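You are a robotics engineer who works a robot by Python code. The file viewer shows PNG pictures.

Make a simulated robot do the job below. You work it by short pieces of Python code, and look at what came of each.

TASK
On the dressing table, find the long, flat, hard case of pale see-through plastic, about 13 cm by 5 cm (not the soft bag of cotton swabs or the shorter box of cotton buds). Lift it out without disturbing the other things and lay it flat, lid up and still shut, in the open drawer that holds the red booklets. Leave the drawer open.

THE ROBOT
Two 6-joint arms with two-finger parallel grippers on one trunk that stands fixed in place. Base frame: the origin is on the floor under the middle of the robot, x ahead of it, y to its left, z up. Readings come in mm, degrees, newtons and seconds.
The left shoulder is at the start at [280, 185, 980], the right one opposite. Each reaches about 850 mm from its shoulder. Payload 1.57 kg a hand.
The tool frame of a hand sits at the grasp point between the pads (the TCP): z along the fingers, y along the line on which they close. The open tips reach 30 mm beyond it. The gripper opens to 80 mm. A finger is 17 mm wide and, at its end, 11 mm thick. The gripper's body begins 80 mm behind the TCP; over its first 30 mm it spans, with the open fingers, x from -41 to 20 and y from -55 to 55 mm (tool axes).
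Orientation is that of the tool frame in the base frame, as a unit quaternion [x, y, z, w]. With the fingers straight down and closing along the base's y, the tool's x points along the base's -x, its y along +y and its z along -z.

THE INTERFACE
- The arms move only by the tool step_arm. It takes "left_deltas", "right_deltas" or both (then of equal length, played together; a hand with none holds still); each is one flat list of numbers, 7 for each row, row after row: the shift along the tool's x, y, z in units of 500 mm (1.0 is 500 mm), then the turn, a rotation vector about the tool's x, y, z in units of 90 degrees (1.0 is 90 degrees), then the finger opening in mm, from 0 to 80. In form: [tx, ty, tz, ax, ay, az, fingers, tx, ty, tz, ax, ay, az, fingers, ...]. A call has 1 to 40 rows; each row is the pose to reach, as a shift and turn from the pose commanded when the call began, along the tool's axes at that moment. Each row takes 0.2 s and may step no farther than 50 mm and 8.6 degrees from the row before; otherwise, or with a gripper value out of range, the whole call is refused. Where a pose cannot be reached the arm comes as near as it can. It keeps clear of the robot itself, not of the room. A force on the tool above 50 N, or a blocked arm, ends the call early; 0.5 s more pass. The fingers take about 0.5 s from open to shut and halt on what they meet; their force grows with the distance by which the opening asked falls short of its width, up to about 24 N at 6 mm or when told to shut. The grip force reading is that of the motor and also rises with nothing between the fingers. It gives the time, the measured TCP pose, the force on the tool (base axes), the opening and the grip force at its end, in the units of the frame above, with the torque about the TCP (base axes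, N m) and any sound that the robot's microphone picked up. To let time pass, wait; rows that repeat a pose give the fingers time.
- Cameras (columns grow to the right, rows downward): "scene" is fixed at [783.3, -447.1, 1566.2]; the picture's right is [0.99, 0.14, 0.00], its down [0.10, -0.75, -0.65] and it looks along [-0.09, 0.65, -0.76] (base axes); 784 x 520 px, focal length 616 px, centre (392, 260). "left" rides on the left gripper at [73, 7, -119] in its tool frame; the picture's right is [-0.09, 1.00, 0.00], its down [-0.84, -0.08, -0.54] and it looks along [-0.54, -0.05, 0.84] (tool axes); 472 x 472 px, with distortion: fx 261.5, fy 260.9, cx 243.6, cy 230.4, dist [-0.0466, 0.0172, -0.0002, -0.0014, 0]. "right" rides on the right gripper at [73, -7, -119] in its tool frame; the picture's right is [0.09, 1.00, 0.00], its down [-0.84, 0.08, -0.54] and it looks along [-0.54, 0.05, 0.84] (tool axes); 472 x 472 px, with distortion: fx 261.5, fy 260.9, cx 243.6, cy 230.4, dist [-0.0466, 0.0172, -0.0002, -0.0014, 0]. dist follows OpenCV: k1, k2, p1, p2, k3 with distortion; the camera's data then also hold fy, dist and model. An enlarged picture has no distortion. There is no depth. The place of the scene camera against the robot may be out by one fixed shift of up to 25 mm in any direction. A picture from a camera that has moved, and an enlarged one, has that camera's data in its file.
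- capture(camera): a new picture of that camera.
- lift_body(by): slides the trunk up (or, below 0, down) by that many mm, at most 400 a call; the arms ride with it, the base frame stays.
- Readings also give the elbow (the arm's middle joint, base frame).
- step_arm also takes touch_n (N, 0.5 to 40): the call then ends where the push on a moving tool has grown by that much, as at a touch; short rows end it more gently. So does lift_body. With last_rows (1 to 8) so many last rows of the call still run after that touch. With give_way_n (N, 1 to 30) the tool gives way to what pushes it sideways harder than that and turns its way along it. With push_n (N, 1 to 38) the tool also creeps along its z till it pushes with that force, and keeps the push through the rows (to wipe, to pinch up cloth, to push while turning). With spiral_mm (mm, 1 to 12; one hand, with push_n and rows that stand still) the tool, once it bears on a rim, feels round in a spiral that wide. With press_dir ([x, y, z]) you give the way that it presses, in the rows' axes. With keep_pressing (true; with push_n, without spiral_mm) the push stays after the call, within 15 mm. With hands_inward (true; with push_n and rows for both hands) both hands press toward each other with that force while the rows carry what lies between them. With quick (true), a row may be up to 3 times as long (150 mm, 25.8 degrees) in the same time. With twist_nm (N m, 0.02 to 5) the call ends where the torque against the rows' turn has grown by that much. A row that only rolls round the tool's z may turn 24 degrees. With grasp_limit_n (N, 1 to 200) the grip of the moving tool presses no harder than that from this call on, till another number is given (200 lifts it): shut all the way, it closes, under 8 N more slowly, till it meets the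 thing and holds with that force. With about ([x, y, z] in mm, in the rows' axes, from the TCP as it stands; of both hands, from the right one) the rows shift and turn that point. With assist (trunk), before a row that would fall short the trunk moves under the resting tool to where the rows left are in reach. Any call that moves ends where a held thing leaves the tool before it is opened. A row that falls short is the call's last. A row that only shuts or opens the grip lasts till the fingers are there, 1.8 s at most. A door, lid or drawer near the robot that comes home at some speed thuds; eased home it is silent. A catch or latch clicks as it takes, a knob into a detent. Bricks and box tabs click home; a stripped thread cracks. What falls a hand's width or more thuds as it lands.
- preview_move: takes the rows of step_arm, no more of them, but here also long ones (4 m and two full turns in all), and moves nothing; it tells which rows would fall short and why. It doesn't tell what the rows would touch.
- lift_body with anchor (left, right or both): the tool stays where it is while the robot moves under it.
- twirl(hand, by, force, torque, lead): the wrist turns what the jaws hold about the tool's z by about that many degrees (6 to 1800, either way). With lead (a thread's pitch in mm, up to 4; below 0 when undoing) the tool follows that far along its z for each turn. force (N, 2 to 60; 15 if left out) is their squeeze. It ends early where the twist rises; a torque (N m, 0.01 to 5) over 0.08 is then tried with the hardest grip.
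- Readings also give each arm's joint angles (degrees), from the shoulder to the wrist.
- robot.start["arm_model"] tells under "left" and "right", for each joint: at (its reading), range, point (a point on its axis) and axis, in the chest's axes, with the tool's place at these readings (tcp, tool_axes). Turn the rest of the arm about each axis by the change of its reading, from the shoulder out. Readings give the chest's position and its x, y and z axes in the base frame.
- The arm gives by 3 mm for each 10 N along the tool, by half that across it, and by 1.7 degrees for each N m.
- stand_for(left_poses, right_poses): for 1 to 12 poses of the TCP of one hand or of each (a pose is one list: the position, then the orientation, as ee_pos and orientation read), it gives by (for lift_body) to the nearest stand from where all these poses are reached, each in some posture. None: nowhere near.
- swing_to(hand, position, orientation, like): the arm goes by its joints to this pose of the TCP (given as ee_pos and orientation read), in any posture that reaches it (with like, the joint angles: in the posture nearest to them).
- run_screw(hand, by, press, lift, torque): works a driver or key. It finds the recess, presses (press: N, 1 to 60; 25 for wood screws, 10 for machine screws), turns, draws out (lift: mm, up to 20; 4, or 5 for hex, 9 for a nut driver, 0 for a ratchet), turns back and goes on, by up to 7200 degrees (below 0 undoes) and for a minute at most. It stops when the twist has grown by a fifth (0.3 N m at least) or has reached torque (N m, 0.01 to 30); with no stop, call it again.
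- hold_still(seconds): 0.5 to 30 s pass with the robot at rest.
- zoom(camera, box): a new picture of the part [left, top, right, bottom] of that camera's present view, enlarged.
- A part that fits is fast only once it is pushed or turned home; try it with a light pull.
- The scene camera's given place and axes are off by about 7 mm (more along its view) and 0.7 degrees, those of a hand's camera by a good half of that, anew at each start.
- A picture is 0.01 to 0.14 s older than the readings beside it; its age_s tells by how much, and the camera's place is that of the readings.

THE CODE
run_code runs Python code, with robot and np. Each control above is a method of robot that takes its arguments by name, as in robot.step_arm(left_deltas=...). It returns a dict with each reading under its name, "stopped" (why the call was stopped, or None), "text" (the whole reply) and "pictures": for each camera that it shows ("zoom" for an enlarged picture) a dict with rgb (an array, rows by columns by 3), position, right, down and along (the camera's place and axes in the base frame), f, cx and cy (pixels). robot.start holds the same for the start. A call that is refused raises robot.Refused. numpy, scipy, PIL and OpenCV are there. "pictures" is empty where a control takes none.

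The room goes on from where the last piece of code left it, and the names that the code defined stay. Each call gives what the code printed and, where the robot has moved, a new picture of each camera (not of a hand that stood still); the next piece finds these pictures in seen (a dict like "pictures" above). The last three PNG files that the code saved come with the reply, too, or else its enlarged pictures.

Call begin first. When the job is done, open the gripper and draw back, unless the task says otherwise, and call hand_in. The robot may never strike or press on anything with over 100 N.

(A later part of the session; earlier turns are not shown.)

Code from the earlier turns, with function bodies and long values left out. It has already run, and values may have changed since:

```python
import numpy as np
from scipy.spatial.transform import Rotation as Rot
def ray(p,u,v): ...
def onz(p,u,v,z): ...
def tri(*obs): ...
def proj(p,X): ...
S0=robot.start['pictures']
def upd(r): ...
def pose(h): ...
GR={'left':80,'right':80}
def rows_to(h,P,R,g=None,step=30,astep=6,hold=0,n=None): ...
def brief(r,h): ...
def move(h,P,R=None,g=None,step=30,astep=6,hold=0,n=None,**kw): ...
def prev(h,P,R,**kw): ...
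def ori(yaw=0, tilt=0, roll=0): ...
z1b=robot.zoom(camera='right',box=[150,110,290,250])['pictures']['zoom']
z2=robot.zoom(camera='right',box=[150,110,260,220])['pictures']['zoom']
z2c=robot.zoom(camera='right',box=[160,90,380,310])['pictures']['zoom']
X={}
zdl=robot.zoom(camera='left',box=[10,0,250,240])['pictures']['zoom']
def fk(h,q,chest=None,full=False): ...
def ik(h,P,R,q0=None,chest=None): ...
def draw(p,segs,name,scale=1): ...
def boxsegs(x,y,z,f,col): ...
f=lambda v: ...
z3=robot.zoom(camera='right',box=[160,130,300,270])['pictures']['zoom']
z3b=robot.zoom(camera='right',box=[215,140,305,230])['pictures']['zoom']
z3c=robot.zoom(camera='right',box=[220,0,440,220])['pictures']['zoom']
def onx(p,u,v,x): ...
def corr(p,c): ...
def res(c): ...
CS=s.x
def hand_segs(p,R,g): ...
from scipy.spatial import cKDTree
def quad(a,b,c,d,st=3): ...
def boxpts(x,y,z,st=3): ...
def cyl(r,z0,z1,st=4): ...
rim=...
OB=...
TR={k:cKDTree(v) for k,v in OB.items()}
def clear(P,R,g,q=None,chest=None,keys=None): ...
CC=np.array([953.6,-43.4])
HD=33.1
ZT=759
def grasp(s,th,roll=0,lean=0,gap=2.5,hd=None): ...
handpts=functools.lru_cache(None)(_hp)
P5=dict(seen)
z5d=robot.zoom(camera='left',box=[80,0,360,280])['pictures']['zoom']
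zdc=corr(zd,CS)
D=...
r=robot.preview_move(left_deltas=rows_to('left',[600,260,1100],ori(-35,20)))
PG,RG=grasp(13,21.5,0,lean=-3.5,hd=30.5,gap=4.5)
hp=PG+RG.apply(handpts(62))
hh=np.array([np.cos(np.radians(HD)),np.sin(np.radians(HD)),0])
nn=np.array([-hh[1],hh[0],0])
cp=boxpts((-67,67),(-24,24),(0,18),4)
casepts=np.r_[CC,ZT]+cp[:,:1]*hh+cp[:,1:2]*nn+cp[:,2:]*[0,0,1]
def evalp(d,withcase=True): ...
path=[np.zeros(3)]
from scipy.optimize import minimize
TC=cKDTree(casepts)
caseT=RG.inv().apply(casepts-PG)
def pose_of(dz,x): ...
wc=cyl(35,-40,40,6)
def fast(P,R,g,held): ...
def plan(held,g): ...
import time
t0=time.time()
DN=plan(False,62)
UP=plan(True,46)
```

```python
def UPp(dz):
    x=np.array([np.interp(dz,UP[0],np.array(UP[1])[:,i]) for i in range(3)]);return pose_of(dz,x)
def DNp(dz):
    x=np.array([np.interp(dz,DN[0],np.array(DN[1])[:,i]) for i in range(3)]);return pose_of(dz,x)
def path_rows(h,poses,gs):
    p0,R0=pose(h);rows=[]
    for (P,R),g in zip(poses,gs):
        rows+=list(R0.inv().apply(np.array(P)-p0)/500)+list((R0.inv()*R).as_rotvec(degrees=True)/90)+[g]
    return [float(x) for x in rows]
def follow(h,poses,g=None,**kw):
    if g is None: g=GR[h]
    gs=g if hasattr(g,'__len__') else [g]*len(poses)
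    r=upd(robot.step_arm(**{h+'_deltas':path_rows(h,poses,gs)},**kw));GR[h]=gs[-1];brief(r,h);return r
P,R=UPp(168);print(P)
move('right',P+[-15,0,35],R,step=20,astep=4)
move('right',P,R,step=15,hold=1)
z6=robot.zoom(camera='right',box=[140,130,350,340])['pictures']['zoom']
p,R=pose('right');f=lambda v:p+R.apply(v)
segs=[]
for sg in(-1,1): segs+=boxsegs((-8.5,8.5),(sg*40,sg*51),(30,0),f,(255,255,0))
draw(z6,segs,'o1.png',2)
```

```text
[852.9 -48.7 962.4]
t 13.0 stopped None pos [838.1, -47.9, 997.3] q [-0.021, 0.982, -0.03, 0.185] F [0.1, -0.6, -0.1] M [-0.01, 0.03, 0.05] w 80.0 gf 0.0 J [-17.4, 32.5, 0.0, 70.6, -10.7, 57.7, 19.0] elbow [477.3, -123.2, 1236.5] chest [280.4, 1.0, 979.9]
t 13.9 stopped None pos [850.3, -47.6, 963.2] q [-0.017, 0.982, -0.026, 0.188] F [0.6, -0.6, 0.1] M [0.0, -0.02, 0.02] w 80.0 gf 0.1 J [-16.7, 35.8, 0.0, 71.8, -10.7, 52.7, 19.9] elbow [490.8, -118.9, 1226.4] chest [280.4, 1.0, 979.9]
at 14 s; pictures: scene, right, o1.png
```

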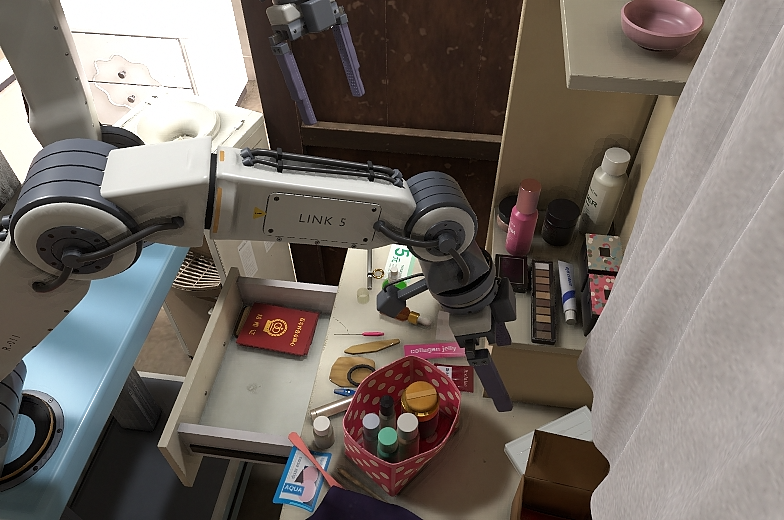

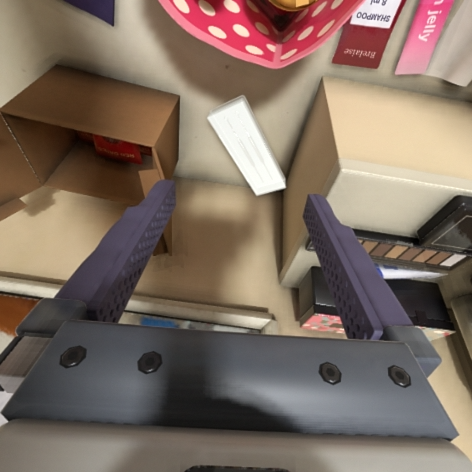

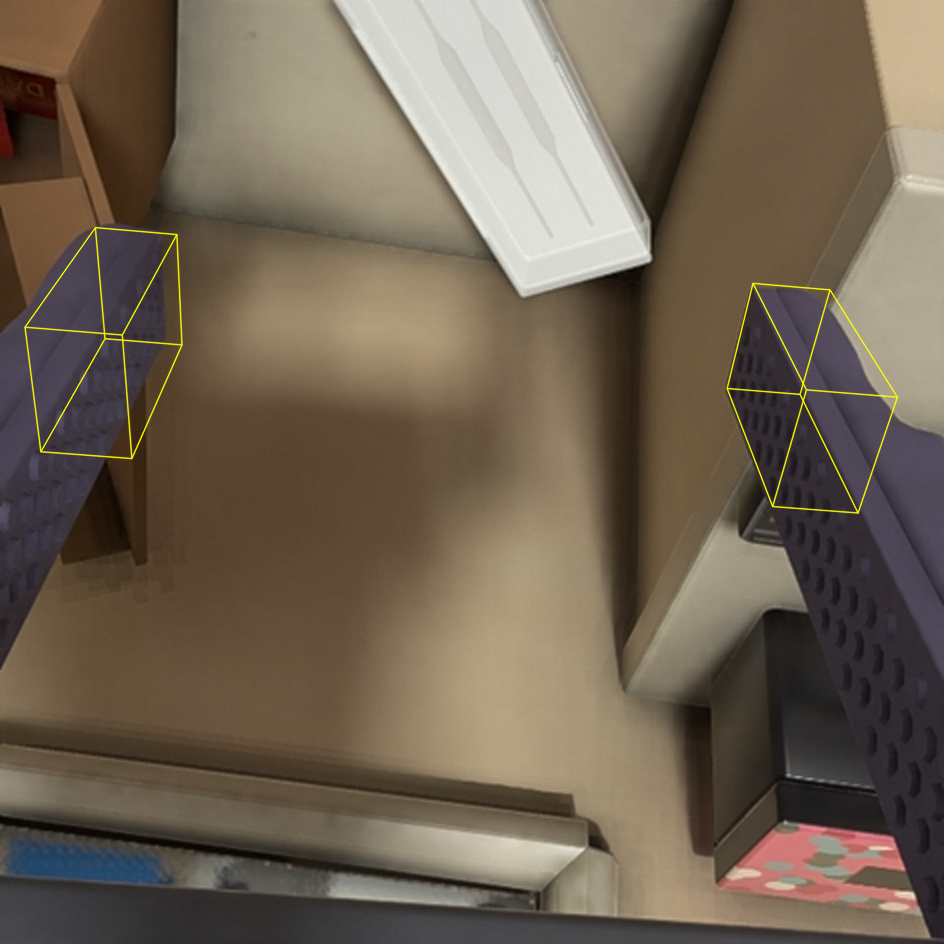

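```python
P6=dict(seen)
z6b=robot.zoom(camera='right',box=[190,85,310,205])['pictures']['zoom']
print('pink box near corner',tri((z6,358,442),(z2c,150,438)),'block top',tri((z6,450,90),(z2c,222,228)))
follow('right',[UPp(dz) for dz in range(160,79,-8)]+[UPp(80)],g=52,touch_n=3)
z7=robot.zoom(camera='right',box=[60,30,420,390])['pictures']['zoom']
def obsegs():
    s=[([[897,-134,856],[986,-147,858],[988,-116,917],[900,-106,915],[897,-134,856],[897,-133,760]],(255,255,0))]
    s+=boxsegs((846,1025),(11,290),(890,903),np.array,(0,255,255))
    s+=[([np.r_[CC,776.5]+a*hh+b*nn for a,b in[(-67,-22.7),(67,-22.7),(67,22.7),(-67,22.7),(-67,-22.7)]],(0,255,0))]
    s+=[(rim,(255,0,255))]
    return s
draw(z7,obsegs(),'o1.png',2)
```

```text
pink box near corner (array([969.3,  17.7, 977.9]), [0.2, 0.2]) block top (array([860.2,  20.3, 893.9]), [0.6, 0.6])
t 18.8 stopped None pos [916.2, -50.1, 874.6] q [-0.018, 0.982, -0.028, 0.187] F [0.1, -0.7, 0.2] M [-0.02, -0.03, 0.05] w 52.0 gf 0.0 J [-14.8, 53.5, 0.0, 56.0, -10.5, 50.6, 17.9] elbow [558.4, -110.8, 1146.1] chest [280.4, 1.0, 979.9]
at 19 s; pictures: scene, right, o1.png
```

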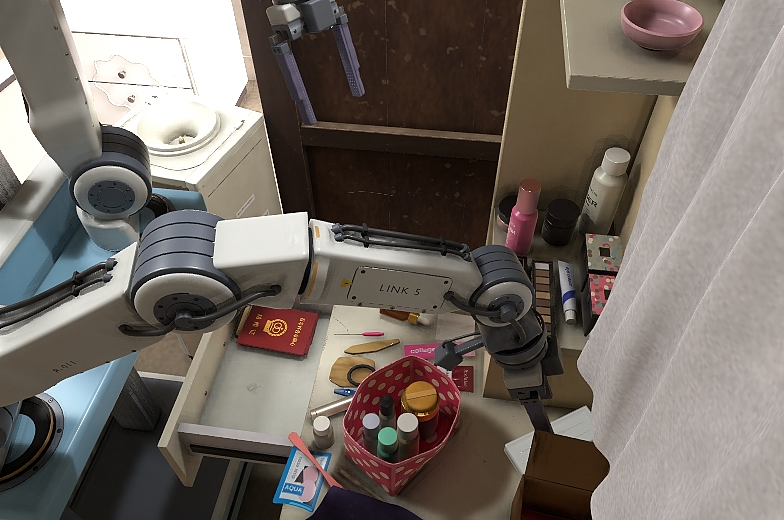

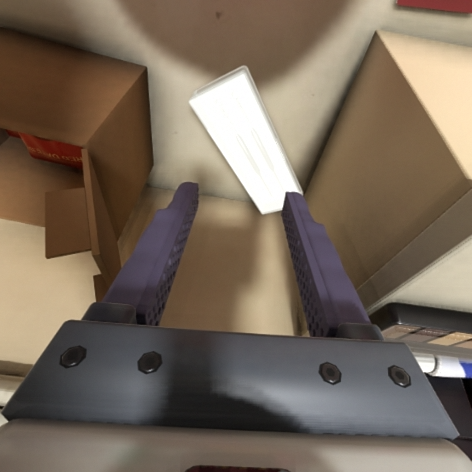

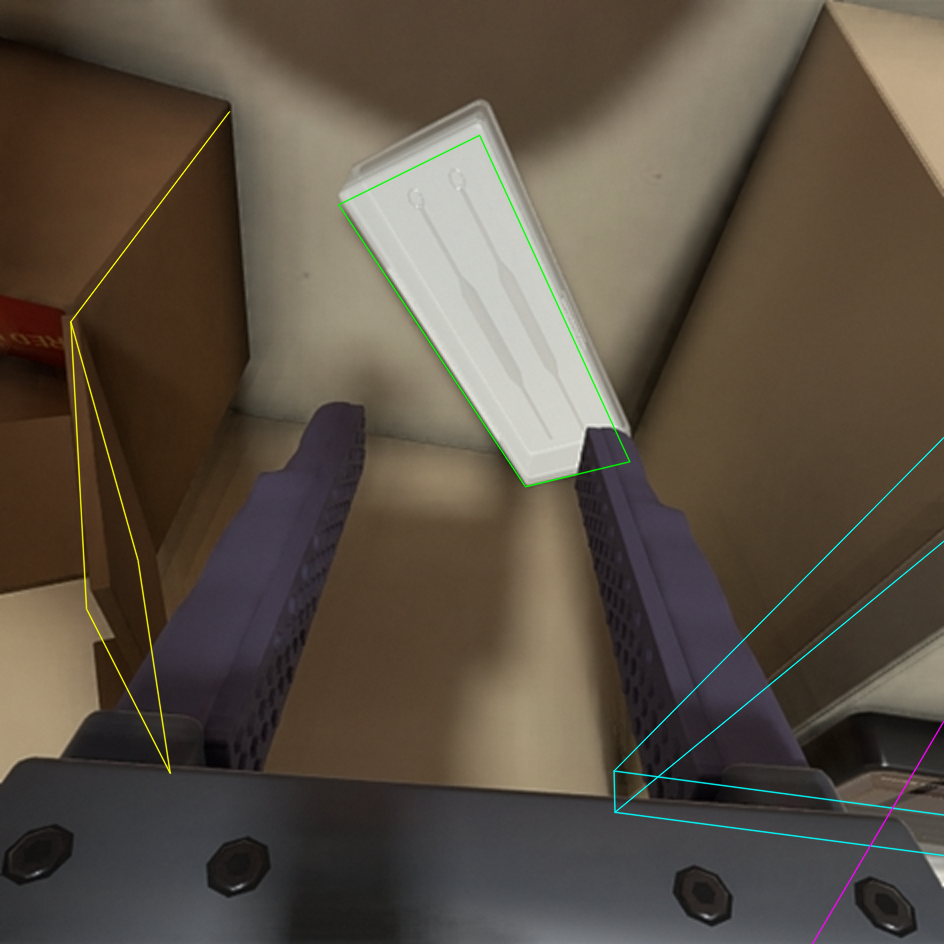

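```python
P7=dict(seen)
z7b=robot.zoom(camera='right',box=[10,130,210,330])['pictures']['zoom']
z7c=robot.zoom(camera='right',box=[170,50,340,220])['pictures']['zoom']
draw(z7b,obsegs()[:1],'o1.png',2)
draw(z3,obsegs()[:1],'o2.png',2)
draw(z7c,obsegs()[-2:-1],'o3.png',2)
```

```text
at 19 s; pictures: o1.png, o2.png, o3.png
```

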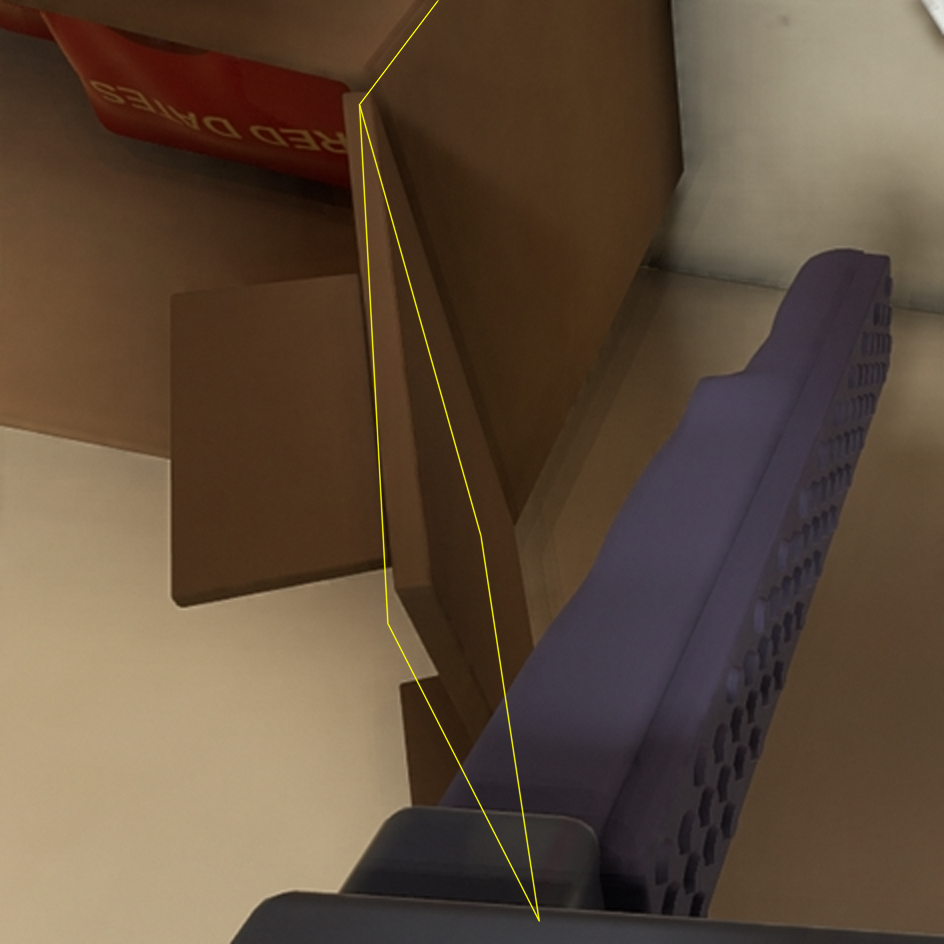

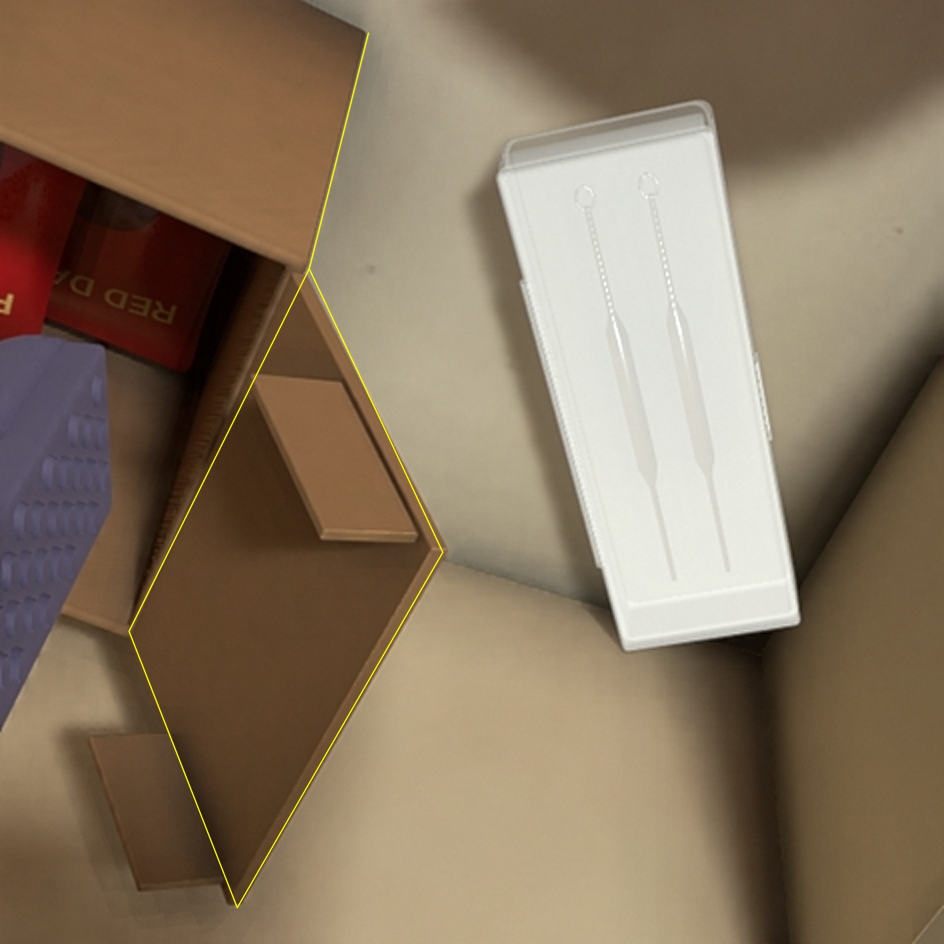

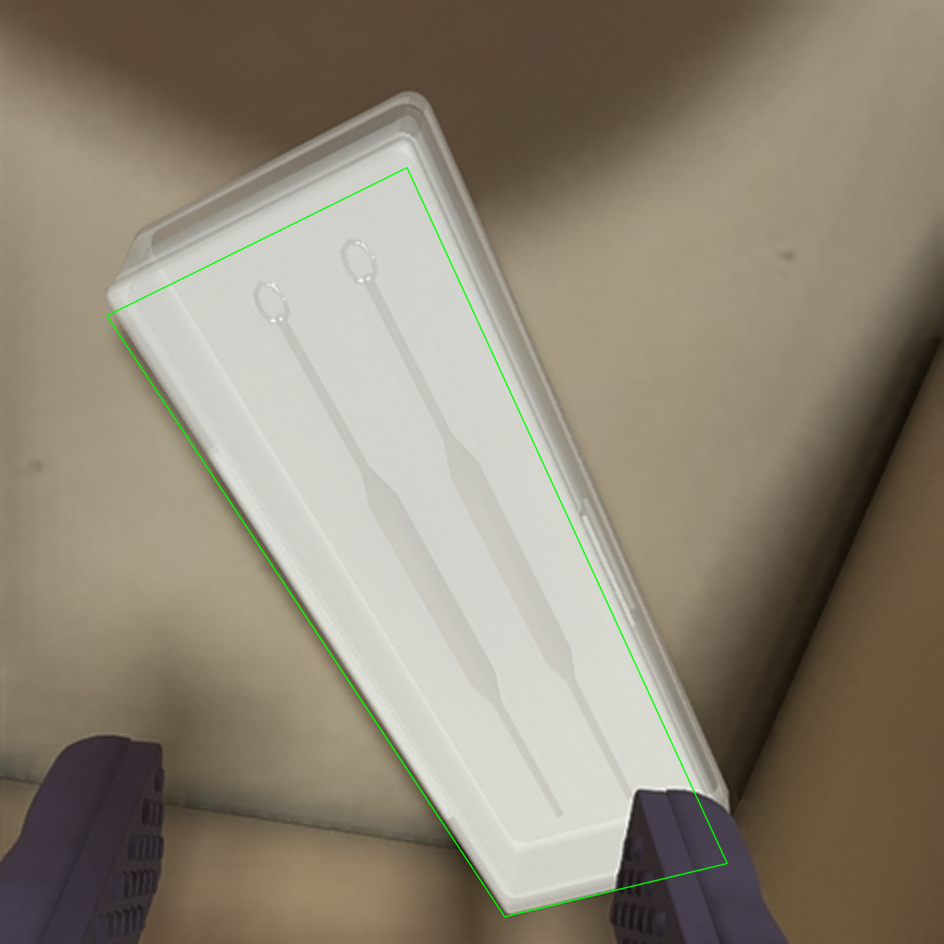

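```python
pts3={
'case top near-right':[(z2,116,125),(z3b,98,81),(z7c,53,146)],
'case top near-left':[(z2,240,96),(z3b,268,47),(z7c,204,67)],
'case top far-right':[(z2,244,390),(z3b,196,453),(z7c,254,457)],
'case top far-left':[(z2,342,376),(z3b,335,431),(z6,326,130)],
'case bot near-left':[(z2,243,77),(z3b,263,25),(z7c,209,44)],
'flap top near outer':[(z1b,409,360),(z3,223,276),(z7b,215,292)],
'flap hinge near':[(z3,151,137),(z7b,187,47)],
'speck1':[(z2,63,171),(z3,185,134),(z7c,18,233),(z6,125,17)],
'speck2':[(z3,449,115),(z7c,393,128)],
'block foot':[(z2c,218,82),(z3c,219,312),(P7['right'],377,31)],
'block top':[(z6,447,85),(z2c,219,225)],
'block top far':[(z6,312,344),(z2c,124,381)],
}
for k,o in pts3.items():
    X[k],e=tri(*o);print(k,X[k],e)
a,b,c,d=[X['case top '+k] for k in('near-right','near-left','far-right','far-left')]
print((a+b+c+d)/4,np.degrees(np.arctan2(*((c+d-a-b)[[1,0]]))))
for z in(772,775):
  print(z,[onz(z7c,u,v,z) for u,v in[(53,146),(204,67),(254,457)]],[onz(z3b,u,v,z) for u,v in[(98,81),(268,47),(196,453),(335,431)]])
```

```text
case top near-right [910.  -99.5 772.3] [0.7, 0.9, 1.0]
case top near-left [884.8 -60.7 770.9] [0.9, 1.7, 1.2]
case top far-right [1030.8  -23.7  768.2] [0.6, 0.5, 0.3]
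case top far-left [1001.1   14.   772.7] [0.6, 0.8, 0.6]
case bot near-left [884.9 -61.  758. ] [0.6, 1.5, 1.4]
flap top near outer [ 902.8 -105.   911.3] [1.7, 0.3, 1.7]
flap hinge near [ 899.8 -134.9  852. ] [0.9, 0.9]
speck1 [ 950.1 -117.5  756.6] [1.3, 1.2, 0.7, 1.1]
speck2 [899.5  -8.1 754.9] [1.3, 1.3]
block foot [852.7  16.8 759.6] [0.4, 1.9, 1.5]
block top [854.3  15.9 899. ] [0.3, 0.3]
block top far [1008.     6.8  920.3] [0.2, 0.2]
[956.7 -42.5 771. ] 32.39803721302631
772 [array([ 909.2, -100. ,  772. ]), array([883.3, -61.4, 772. ]), array([1026.6,  -24.5,  772. ])] [array([911.2, -99.6, 772. ]), array([886.1, -60.4, 772. ]), array([1028.2,  -24.7,  772. ]), array([1002.5,   15. ,  772. ])]
775 [array([907.5, -99.2, 775. ]), array([882. , -61.3, 775. ]), array([1023.,  -25.,  775.])] [array([ 909.7, -100. ,  775. ]), array([884.8, -61.1, 775. ]), array([1025.7,  -25.7,  775. ]), array([1000.2,   13.6,  775. ])]
at 19 s; pictures: none, as the robot has not moved
```

```python
CC=np.array([955.5,-42.7]);HD=32.6;ZT=756.5
hh=np.array([np.cos(np.radians(HD)),np.sin(np.radians(HD)),0]);nn=np.array([-hh[1],hh[0],0])
cp=boxpts((-68,68),(-24,24),(0,16.5),4);casepts=np.r_[CC,ZT]+cp[:,:1]*hh+cp[:,1:2]*nn+cp[:,2:]*[0,0,1];TC=cKDTree(casepts)
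OB['flap']=quad([898,-133,854],[987,-145,855],[990,-115,913],[901,-104,913],2)
OB['block']=np.vstack([boxpts((851,1028),(15,290),(756,901),4),boxpts((963,1028),(15,130),(901,982),4),boxpts((860,963),(22,130),(901,925),4)])
OB['wall']=quad([1028,-300,756],[1028,20,756],[1028,20,1100],[1028,-300,1100],4)
TR={k:cKDTree(v) for k,v in OB.items()}
out=[]
for hd in(28,30):
  for lean in(-3,-4,-5):
   for s_ in(9,13,17,20):
    for th in(20,21.5,23,24.5):
        P,R=grasp(s_,th,0,lean=lean,hd=hd,gap=4)
        q,e=ik('right',P,R,[-8,70,0,30,0,60,-15])
        if e>0.5 or q[3]<20: continue
        c=clear(P,R,61,q);out.append((min(c.values()),0,hd,s_,th,lean,q,c))
for hd in(28,30):
  for lean in(-3,-4,-5):
    o=sorted([x for x in out if x[2]==hd and x[5]==lean],key=lambda x:-x[0])[:2]
    for x in o: print(*x)
```

```text
8.7 0 28 13 21.5 -3 [-10.9  69.8   0.   39.    4.7  49.7 -20. ] {'flap': 8.7, 'box': 38.0, 'block': 9.2, 'wall': 35.3, 'cloth': 12.3, 'pouch': 19.2}
7.6 0 28 9 20 -3 [-10.9  70.5   0.   37.1   4.   52.3 -19.5] {'flap': 7.6, 'box': 39.2, 'block': 11.1, 'wall': 38.5, 'cloth': 8.8, 'pouch': 19.4}
9.0 0 28 13 23 -4 [-11.1  67.4   0.   44.6   4.4  44.7 -20.2] {'flap': 9.0, 'box': 39.1, 'block': 9.1, 'wall': 35.4, 'cloth': 19.8, 'pouch': 14.9}
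8.9 0 28 9 20 -4 [-11.3  69.9   0.   38.4   2.8  51.2 -18.7] {'flap': 8.9, 'box': 40.6, 'block': 10.6, 'wall': 38.6, 'cloth': 10.3, 'pouch': 18.0}
10.2 0 28 9 20 -5 [-11.7  69.3   0.   39.6   1.5  50.1 -18. ] {'flap': 10.4, 'box': 42.0, 'block': 10.2, 'wall': 38.7, 'cloth': 11.8, 'pouch': 16.6}
9.2 0 28 9 21.5 -5 [-11.5  67.4   0.   44.1   2.3  46.1 -18.7] {'flap': 9.2, 'box': 40.3, 'block': 10.5, 'wall': 38.7, 'cloth': 17.9, 'pouch': 13.9}
8.2 0 30 17 23 -3 [-10.5  69.5   0.   39.9   6.6  47.9 -23.5] {'flap': 8.2, 'box': 33.2, 'block': 8.6, 'wall': 30.9, 'cloth': 14.7, 'pouch': 22.1}
8.0 0 30 17 21.5 -3 [-10.7  71.8   0.   34.8   5.5  52.2 -22.4] {'flap': 9.9, 'box': 33.9, 'block': 8.0, 'wall': 30.8, 'cloth': 8.7, 'pouch': 24.9}
9.0 0 30 13 21.5 -4 [-11.   69.6   0.   39.4   4.5  49.3 -22.1] {'flap': 9.0, 'box': 36.2, 'block': 9.6, 'wall': 34.2, 'cloth': 12.7, 'pouch': 21.0}
8.0 0 30 17 23 -4 [-10.9  69.    0.   41.1   5.4  46.8 -22.8] {'flap': 10.1, 'box': 34.9, 'block': 8.0, 'wall': 30.9, 'cloth': 16.0, 'pouch': 20.7}
9.4 0 30 9 20 -5 [-11.4  69.7   0.   38.9   2.4  50.7 -20.7] {'flap': 9.4, 'box': 39.3, 'block': 10.9, 'wall': 37.5, 'cloth': 10.9, 'pouch': 19.7}
9.2 0 30 13 21.5 -5 [-11.3  69.    0.   40.6   3.2  48.2 -21.3] {'flap': 10.4, 'box': 37.9, 'block': 9.2, 'wall': 34.2, 'cloth': 13.9, 'pouch': 19.6}
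at 19 s; pictures: none, as the robot has not moved
```

```python
PG,RG=grasp(14,21.5,0,lean=-3.5,hd=29.5,gap=4.5)
print(PG,'lowest',(PG+RG.apply(handpts(61)))[:,2].min(),clear(PG,RG,61))
caseT=RG.inv().apply(casepts-PG)
UP=plan(True,46)
def plan2(held,g,levels):
    xs=[np.zeros(3)];zs_=[0]
    for dz in levels:
        x0=xs[-1]
        def cost(x):
            d=fast(*pose_of(dz,x),g,held)
            return np.log(np.sum(np.exp(-np.array(list(d.values()))/4)))+0.0015*((x[0]-x0[0])**2+(x[1]-x0[1])**2)+0.004*(x[2]-x0[2])**2
        s=minimize(cost,x0,method='Nelder-Mead',options=dict(initial_simplex=np.vstack([x0,x0+np.diag([-5,-2,-2])]),xatol=.3,fatol=.003,maxfev=90))
        xs.append(s.x);zs_.append(dz);d=fast(*pose_of(dz,s.x),g,held);print(dz,s.x,{k:v for k,v in d.items() if v<25})
    return zs_,xs
DN=plan2(False,60,[6,12,18,24,32])
```

```text
[956.8 -39.1 791.9] lowest 758.4498940225614 {'flap': 8.9, 'box': 36.3, 'block': 9.1, 'wall': 33.6, 'cloth': 15.5, 'pouch': 21.6}
8 [-6.5  0.8 -5.3] {'flap': 8.0, 'block': 12.5, 'cloth': 13.2, 'pouch': 14.2, 'c_block': 11.3, 'c_wall': 12.9}
16 [-16.7  -2.1 -13.1] {'flap': 10.9, 'block': 11.7, 'cloth': 22.8, 'pouch': 16.9, 'c_block': 20.5, 'c_wall': 22.9}
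24 [-18.1  -3.8 -16. ] {'flap': 12.0, 'block': 12.2, 'cloth': 24.0, 'pouch': 18.3, 'c_block': 24.8, 'c_wall': 24.6}
32 [-20.5  -4.8 -18.3] {'flap': 12.7, 'block': 12.4, 'pouch': 21.2}
40 [-28.   -5.3 -20.6] {'flap': 14.9, 'block': 15.0}
48 [-31.7  -3.6 -20.5] {'flap': 16.8, 'block': 16.7}
56 [-36.4  -7.5 -24.9] {'flap': 20.3, 'block': 20.0}
64 [-37.   -7.8 -27.6] {'flap': 20.8, 'block': 20.5}
72 [-39.1  -7.7 -28.8] {'flap': 21.0, 'block': 20.7}
80 [-39.8  -7.4 -29.7] {'flap': 21.1, 'block': 20.6}
88 [-42.2  -7.2 -30.6] {'flap': 21.0, 'block': 20.6, 'cloth': 22.3}
96 [-45.2  -6.8 -31.5] {'flap': 21.1, 'block': 20.5, 'cloth': 19.6, 'c_pouch': 22.1}
104 [-47.5  -6.1 -32.5] {'flap': 21.3, 'block': 20.3, 'cloth': 18.9, 'c_pouch': 20.5}
112 [-51.   -5.7 -33.7] {'flap': 20.9, 'block': 20.5, 'cloth': 19.4, 'c_pouch': 20.7}
120 [-57.7  -5.2 -33.6] {'flap': 20.9, 'block': 20.8, 'cloth': 22.7, 'c_pouch': 22.7}
128 [-67.6  -4.7 -31.9] {'block': 23.7}
136 [-72.5  -3.5 -31.9] {}
144 [-78.1  -3.2 -31.5] {}
152 [-89.7  -4.6 -32.3] {}
160 [-98.2  -4.5 -30.6] {}
168 [-104.    -7.8  -27.2] {}
6 [-1.3 -0.2 -3.3] {'flap': 7.4, 'block': 9.1, 'cloth': 9.2, 'pouch': 18.5, 'case': 9.2}
12 [-3.3 -0.7 -8.8] {'flap': 7.2, 'block': 8.6, 'cloth': 10.5, 'pouch': 16.3, 'case': 9.0}
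18 [-13.5  -4.3 -18. ] {'flap': 12.7, 'block': 11.5, 'cloth': 20.0, 'pouch': 19.0, 'case': 12.0}
24 [-16.   -4.9 -19.9] {'flap': 13.5, 'block': 11.8, 'cloth': 21.9, 'pouch': 19.4, 'case': 16.6}
32 [-17.6  -7.8 -24.2] {'flap': 13.7, 'block': 13.5, 'cloth': 23.2, 'pouch': 22.5, 'case': 22.8}
at 19 s; pictures: none, as the robot has not moved
```

```python
r=follow('right',[UPp(dz) for dz in(80,72,64,56,48,40,32)]+[DNp(24),DNp(24)],g=[52,52,52,52,52,52,56,61,61],touch_n=2.5)
print('target',DNp(24)[0],DNp(24)[1].as_quat()*100)
p,R=pose('right');print(fast(p,R,61,False))
z8=robot.zoom(camera='scene',box=[400,300,700,500])['pictures']['zoom']
```

```text
t 22.0 stopped None pos [940.7, -44.2, 814.5] q [-0.088, 0.978, -0.014, 0.19] F [-0.4, 0.1, 0.9] M [0.01, -0.02, 0.01] w 60.9 gf 0.1 J [-13.6, 63.0, 0.0, 48.5, -6.5, 47.2, 6.8] elbow [579.6, -112.0, 1097.3] chest [280.4, 1.0, 979.9]
target [940.9 -44.  815.9] [-8.8 97.8 -1.4 19. ]
{'flap': 13.3, 'box': 45.1, 'block': 11.7, 'wall': 60.0, 'cloth': 22.1, 'pouch': 18.4, 'case': 15.7}
at 22 s; pictures: scene, right, 055_zoom.png
```

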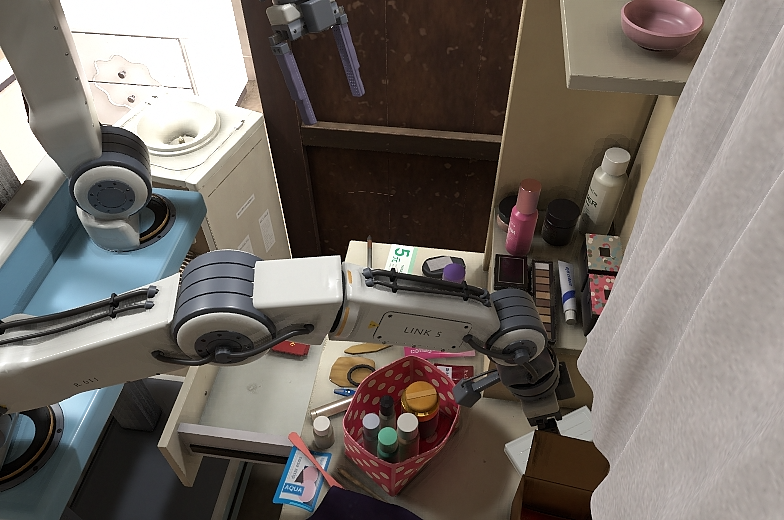

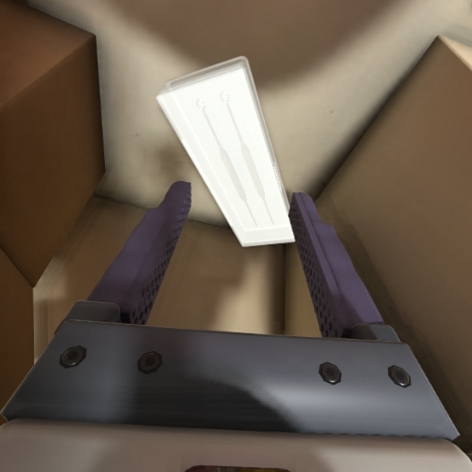

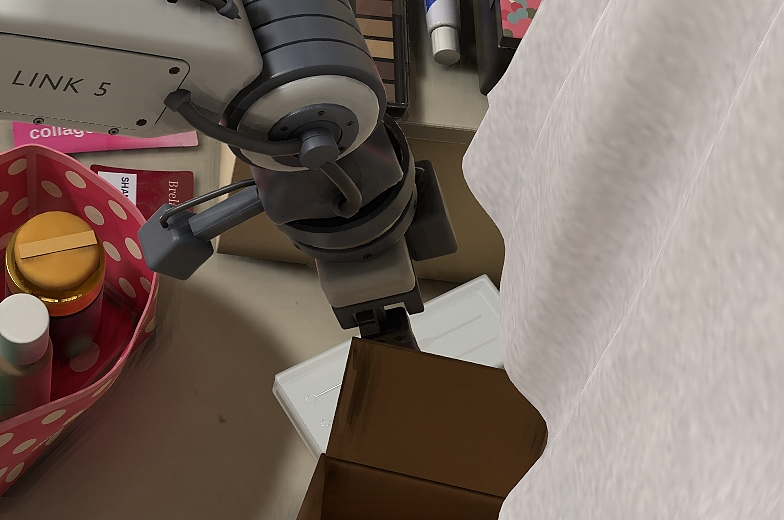

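```python
for dz in(21,18,16,14,12,9,6,3): print(dz,fast(*DNp(dz),61,False))
r=follow('right',[DNp(dz) for dz in(22,20,18,17,16,15,14,13,12,10,8,6,4,3,3)],g=61,touch_n=2.0)
print('target',DNp(3)[0],DNp(3)[1].as_quat()*100)
p,R=pose('right');print(fast(p,R,61,False))
z9=robot.zoom(camera='right',box=[140,70,340,270])['pictures']['zoom']
z9s=robot.zoom(camera='scene',box=[400,300,700,500])['pictures']['zoom']
```

```text
21 {'flap': 13.1, 'box': 45.6, 'block': 11.3, 'wall': 59.4, 'cloth': 21.0, 'pouch': 18.9, 'case': 14.4}
18 {'flap': 12.7, 'box': 45.5, 'block': 11.0, 'wall': 57.6, 'cloth': 20.0, 'pouch': 19.0, 'case': 12.2}
16 {'flap': 9.8, 'box': 46.5, 'block': 10.0, 'wall': 52.2, 'cloth': 16.6, 'pouch': 16.7, 'case': 10.4}
14 {'flap': 7.3, 'box': 46.1, 'block': 8.8, 'wall': 46.9, 'cloth': 13.4, 'pouch': 15.2, 'case': 9.4}
12 {'flap': 7.2, 'box': 45.6, 'block': 8.1, 'wall': 41.7, 'cloth': 10.5, 'pouch': 16.3, 'case': 9.4}
9 {'flap': 7.2, 'box': 44.0, 'block': 8.2, 'wall': 39.1, 'cloth': 9.3, 'pouch': 17.1, 'case': 9.0}
6 {'flap': 7.4, 'box': 42.6, 'block': 8.6, 'wall': 36.6, 'cloth': 9.2, 'pouch': 18.5, 'case': 9.7}
3 {'flap': 8.2, 'box': 40.6, 'block': 8.8, 'wall': 35.1, 'cloth': 8.9, 'pouch': 19.8, 'case': 9.6}
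t 25.3 stopped None pos [957.5, -38.6, 797.2] q [-0.242, 0.951, 0.015, 0.191] F [-0.3, 0.0, 0.9] M [0.02, 0.01, 0.04] w 60.9 gf 0.1 J [-11.4, 69.5, 0.0, 38.7, 3.5, 50.0, -18.8] elbow [594.4, -122.9, 1059.7] chest [280.4, 1.0, 979.9]
target [956.1 -39.2 794.9] [-24.2  95.1   1.6  19. ]
{'flap': 8.0, 'box': 41.5, 'block': 8.2, 'wall': 33.6, 'cloth': 7.5, 'pouch': 21.4, 'case': 9.6}
at 25 s; pictures: scene, right, 058_zoom.png, 059_zoom.png
```

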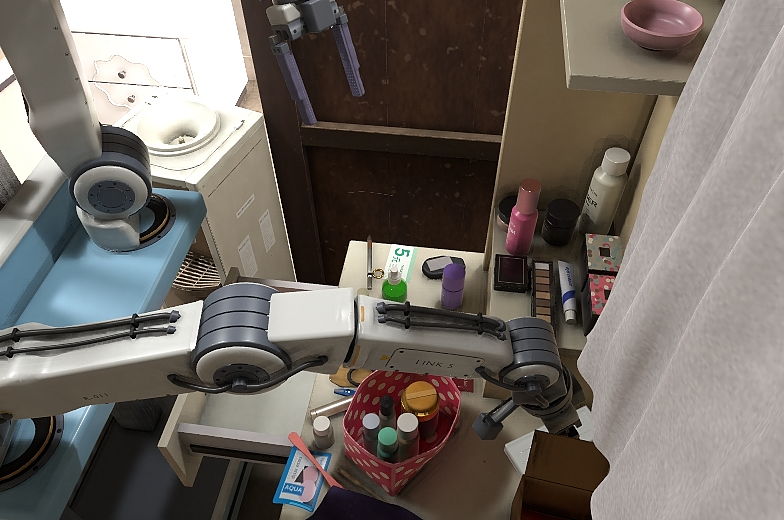

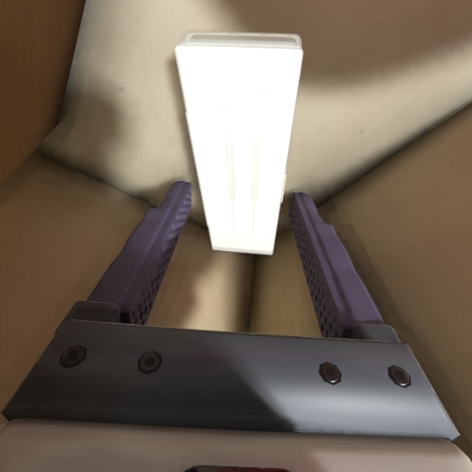

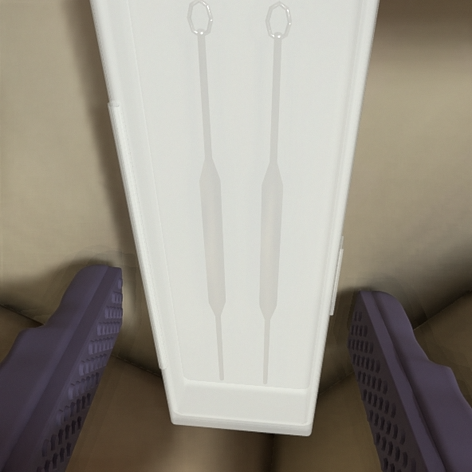

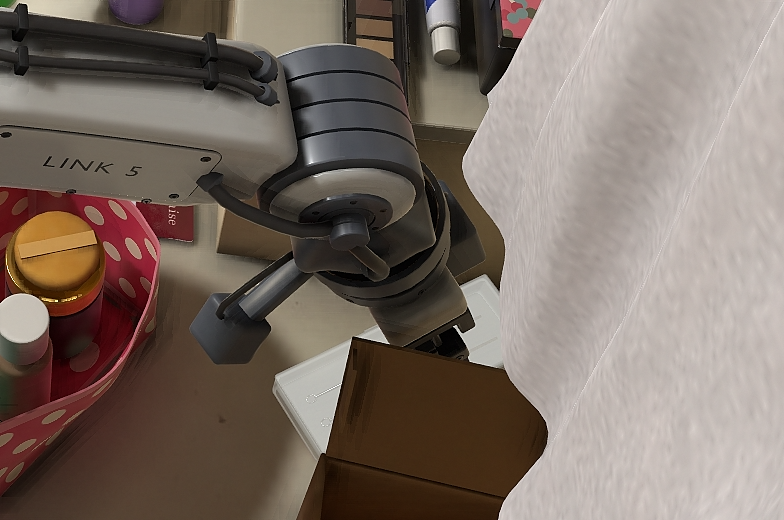

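```python
p,R=pose('right')
Rt=Rot.from_euler('z',0.5,degrees=True)*RG
T=PG+[-0.5,0.5,0]
r=move('right',T,Rt,n=4,hold=1,touch_n=2)
p,R=pose('right');print('lowest',(p+R.apply(handpts(61)))[:,2].min())
if not r['stopped']:
    r=move('right',p+[0,0,-6],R,n=10,touch_n=1.5)
    p,R=pose('right');print('lowest',(p+R.apply(handpts(61)))[:,2].min(),fast(p,R,61,False))
print(r['text'])
```

```text
t 26.8 stopped stopped in row 5 (right hand): the force on the tool changed by as much as was asked; the commanded pose now lies on the row's line, as far along as the tool got pos [955.5, -39.5, 793.1] q [-0.252, 0.948, 0.02, 0.192] F [1.0, -0.4, 2.1] M [0.04, 0.02, -0.03] w 60.9 gf 0.1 J [-11.0, 69.5, 0.0, 39.3, 4.9, 49.4, -21.4] elbow [593.2, -123.9, 1062.1] chest [280.4, 1.0, 979.9]
lowest 759.7119070869419
t: 26.8
left_ee_pos: [600.7, 261.7, 1098.7]
left_orientation: [0.296, 0.939, -0.057, 0.168]
left_force: [-0.4, 0.4, 0.5]
left_moment: [0.04, 0.0, 0.0]
left_gripper_width: 79.9
left_grip_force: 0.2
left_joint angles: [25.5, -7.9, 0.0, 105.0, 18.6, 73.7, -64.2]
left_elbow: [271.3, 182.0, 1309.8]
right_ee_pos: [955.5, -39.5, 793.1]
right_orientation: [-0.252, 0.948, 0.02, 0.192]
right_force: [1.0, -0.4, 2.1]
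right_moment: [0.04, 0.02, -0.03]
right_gripper_width: 60.9
right_grip_force: 0.1
right_joint angles: [-11.0, 69.5, 0.0, 39.3, 4.9, 49.4, -21.4]
right_elbow: [593.2, -123.9, 1062.1]
right joints allow a turn about the tool's z of: [190.0, -150.0]
trunk travel left (down, up): [-575.0, 415.0]
chest position: [280.4, 1.0, 979.9]
chest axes: [[1.0, 0.0, -0.0001], [0.0, 1.0, 0.0], [0.0001, 0.0, 1.0]]
stopped in row 5 (right hand): the force on the tool changed by as much as was asked; the commanded pose now lies on the row's line, as far along as the tool got
at 27 s; pictures: scene, right
```

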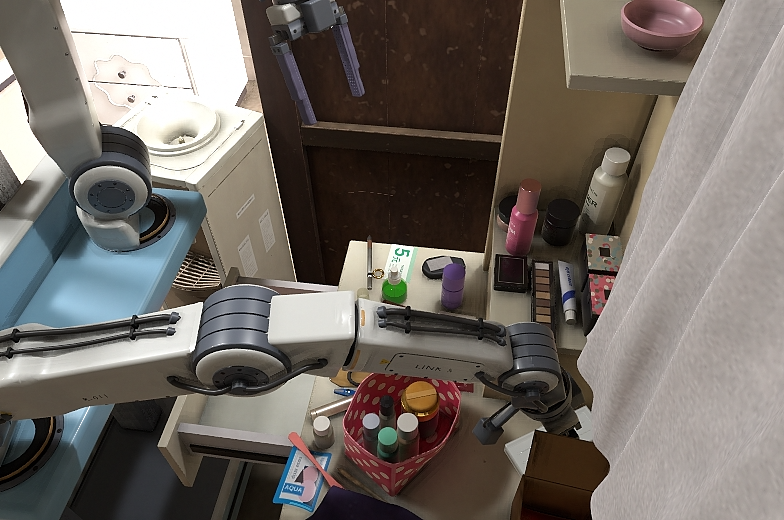

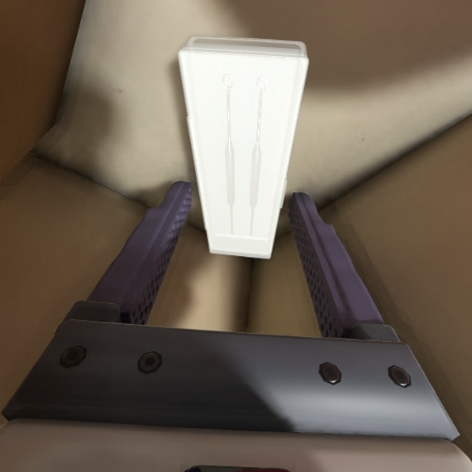

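```python
r=upd(robot.hold_still(seconds=1));brief(r,'right')
p,R=pose('right')
r=move('right',p+[0,0,0.6],R,n=1,hold=1)
p,R=pose('right')
r=upd(robot.step_arm(right_deltas=[0,0,0,0,0,0,52]*2,grasp_limit_n=12));brief(r,'right')
r=upd(robot.step_arm(right_deltas=[0,0,0,0,0,0,0]*4,grasp_limit_n=12));brief(r,'right');GR['right']=0
z10=robot.zoom(camera='right',box=[120,20,360,260])['pictures']['zoom']
```

```text
t 27.8 stopped None pos [955.5, -39.5, 793.2] q [-0.254, 0.948, 0.019, 0.192] F [0.1, -0.5, 0.0] M [0.03, 0.03, 0.01] w 60.9 gf 0.1 J [-11.0, 69.5, 0.0, 39.3, 4.9, 49.5, -21.4] elbow [593.2, -123.9, 1062.1] chest [280.4, 1.0, 979.9]
t 28.4 stopped None pos [954.9, -39.1, 793.4] q [-0.254, 0.948, 0.019, 0.192] F [0.4, 0.9, 0.3] M [0.0, -0.02, -0.02] w 60.9 gf 0.2 J [-11.0, 69.4, 0.0, 39.3, 4.9, 49.5, -21.4] elbow [593.2, -123.9, 1062.1] chest [280.4, 1.0, 979.9]
t 29.5 stopped None pos [955.0, -39.1, 793.1] q [-0.254, 0.948, 0.019, 0.192] F [0.1, -0.6, -0.3] M [-0.02, -0.03, 0.01] w 52.0 gf 0.1 J [-11.0, 69.5, 0.0, 39.1, 4.8, 49.6, -21.4] elbow [593.2, -123.9, 1062.1] chest [280.4, 1.0, 979.9]
t 31.1 stopped None pos [955.0, -39.0, 793.0] q [-0.254, 0.948, 0.019, 0.191] F [-0.7, -0.7, 0.0] M [0.04, -0.01, 0.0] w 46.3 gf 11.0 J [-11.0, 69.6, 0.0, 39.0, 4.9, 49.7, -21.4] elbow [591.9, -122.8, 1061.4] chest [280.4, 1.0, 979.9]
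at 31 s; pictures: scene, right, 067_zoom.png
```

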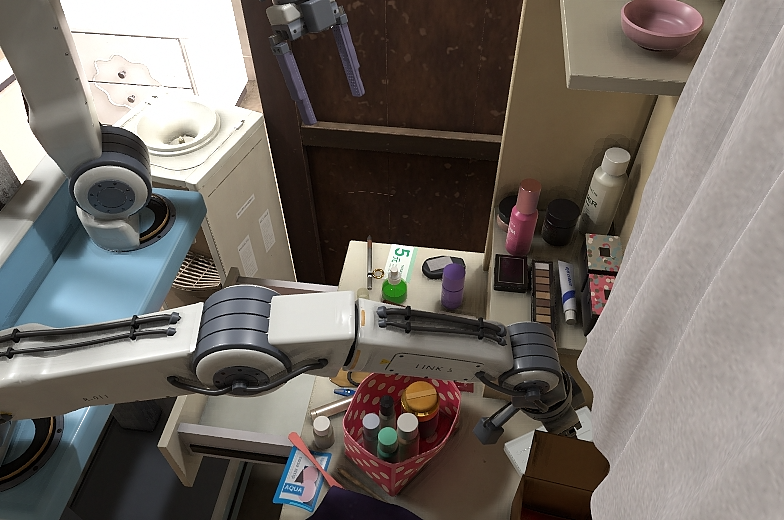

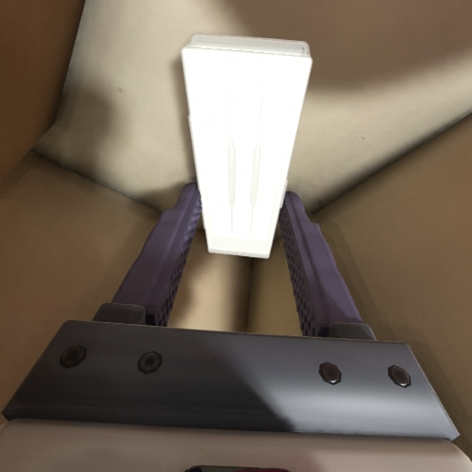

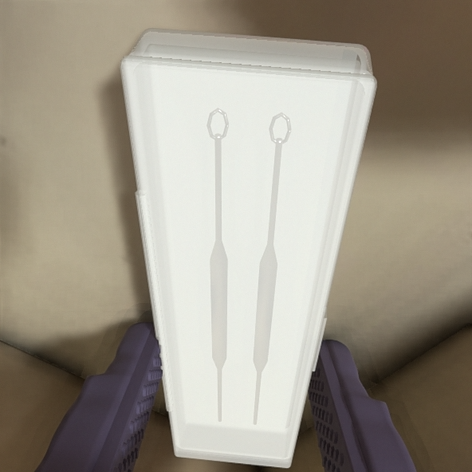

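```python
PGr,RGr=pose('right')
poses=[(PGr+[-0.8,0,2.5],RGr)]+[UPp(dz) for dz in(6,8,10,12,14,16,16)]
r=follow('right',poses,g=0,touch_n=2.5)
p,R=pose('right');print(fast(p,R,46,True))
z11=robot.zoom(camera='right',box=[120,20,360,260])['pictures']['zoom']
z11s=robot.zoom(camera='scene',box=[400,300,700,500])['pictures']['zoom']
```

```text
t 33.3 stopped None pos [941.1, -41.0, 808.5] q [-0.147, 0.97, -0.001, 0.191] F [-0.1, -0.1, 0.0] M [-0.03, -0.02, -0.01] w 46.3 gf 11.7 J [-12.8, 63.0, 0.0, 49.7, -2.3, 45.2, -3.3] elbow [582.7, -115.1, 1095.7] chest [280.4, 1.0, 979.9]
{'flap': 10.1, 'box': 46.3, 'block': 11.8, 'wall': 58.6, 'cloth': 22.1, 'pouch': 17.5, 'c_flap': 60.0, 'c_box': 46.5, 'c_block': 19.9, 'c_wall': 21.8, 'c_cloth': 60.0, 'c_pouch': 48.7}
at 33 s; pictures: scene, right, 070_zoom.png, 071_zoom.png
```

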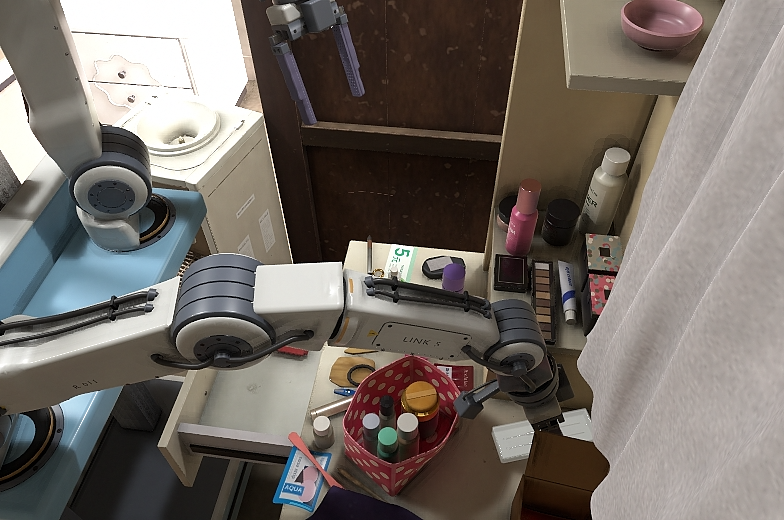

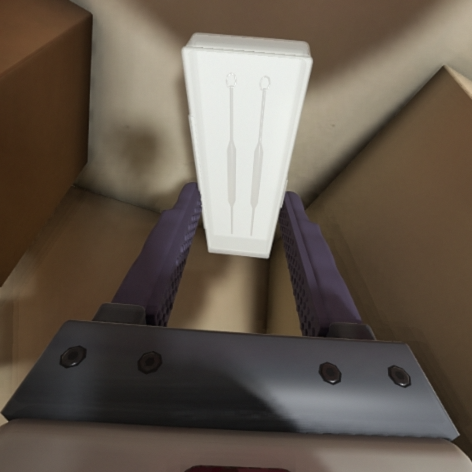

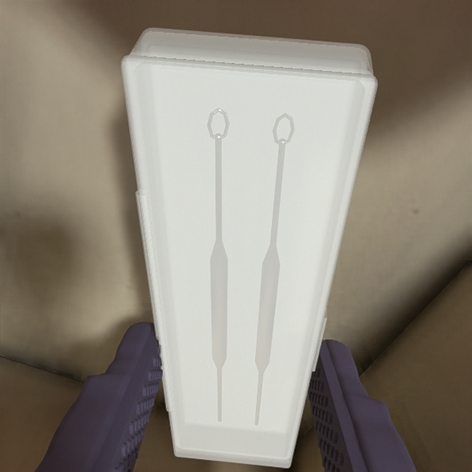

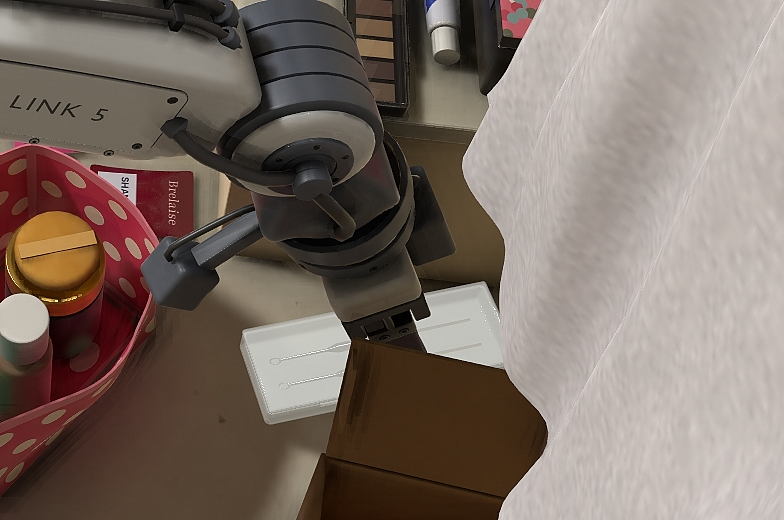

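```python
poses=[UPp(dz) for dz in range(24,169,8)]
P,R=UPp(168);poses+=[(P+[-10,0,8],R),(P+[-20,0,16],R),(P+[-20,0,16],R)]
r=follow('right',poses,g=0,touch_n=3)
z12=robot.zoom(camera='right',box=[120,20,360,260])['pictures']['zoom']
```

```text
t 42.1 stopped None pos [832.7, -46.8, 976.0] q [-0.023, 0.981, -0.027, 0.189] F [0.0, 0.6, -0.8] M [-0.01, 0.03, -0.01] w 46.3 gf 10.6 J [-17.6, 31.9, 0.0, 75.8, -11.3, 52.6, 20.3] elbow [474.0, -124.0, 1240.5] chest [280.3, 1.0, 979.9]
at 42 s; pictures: scene, right, 074_zoom.png
```

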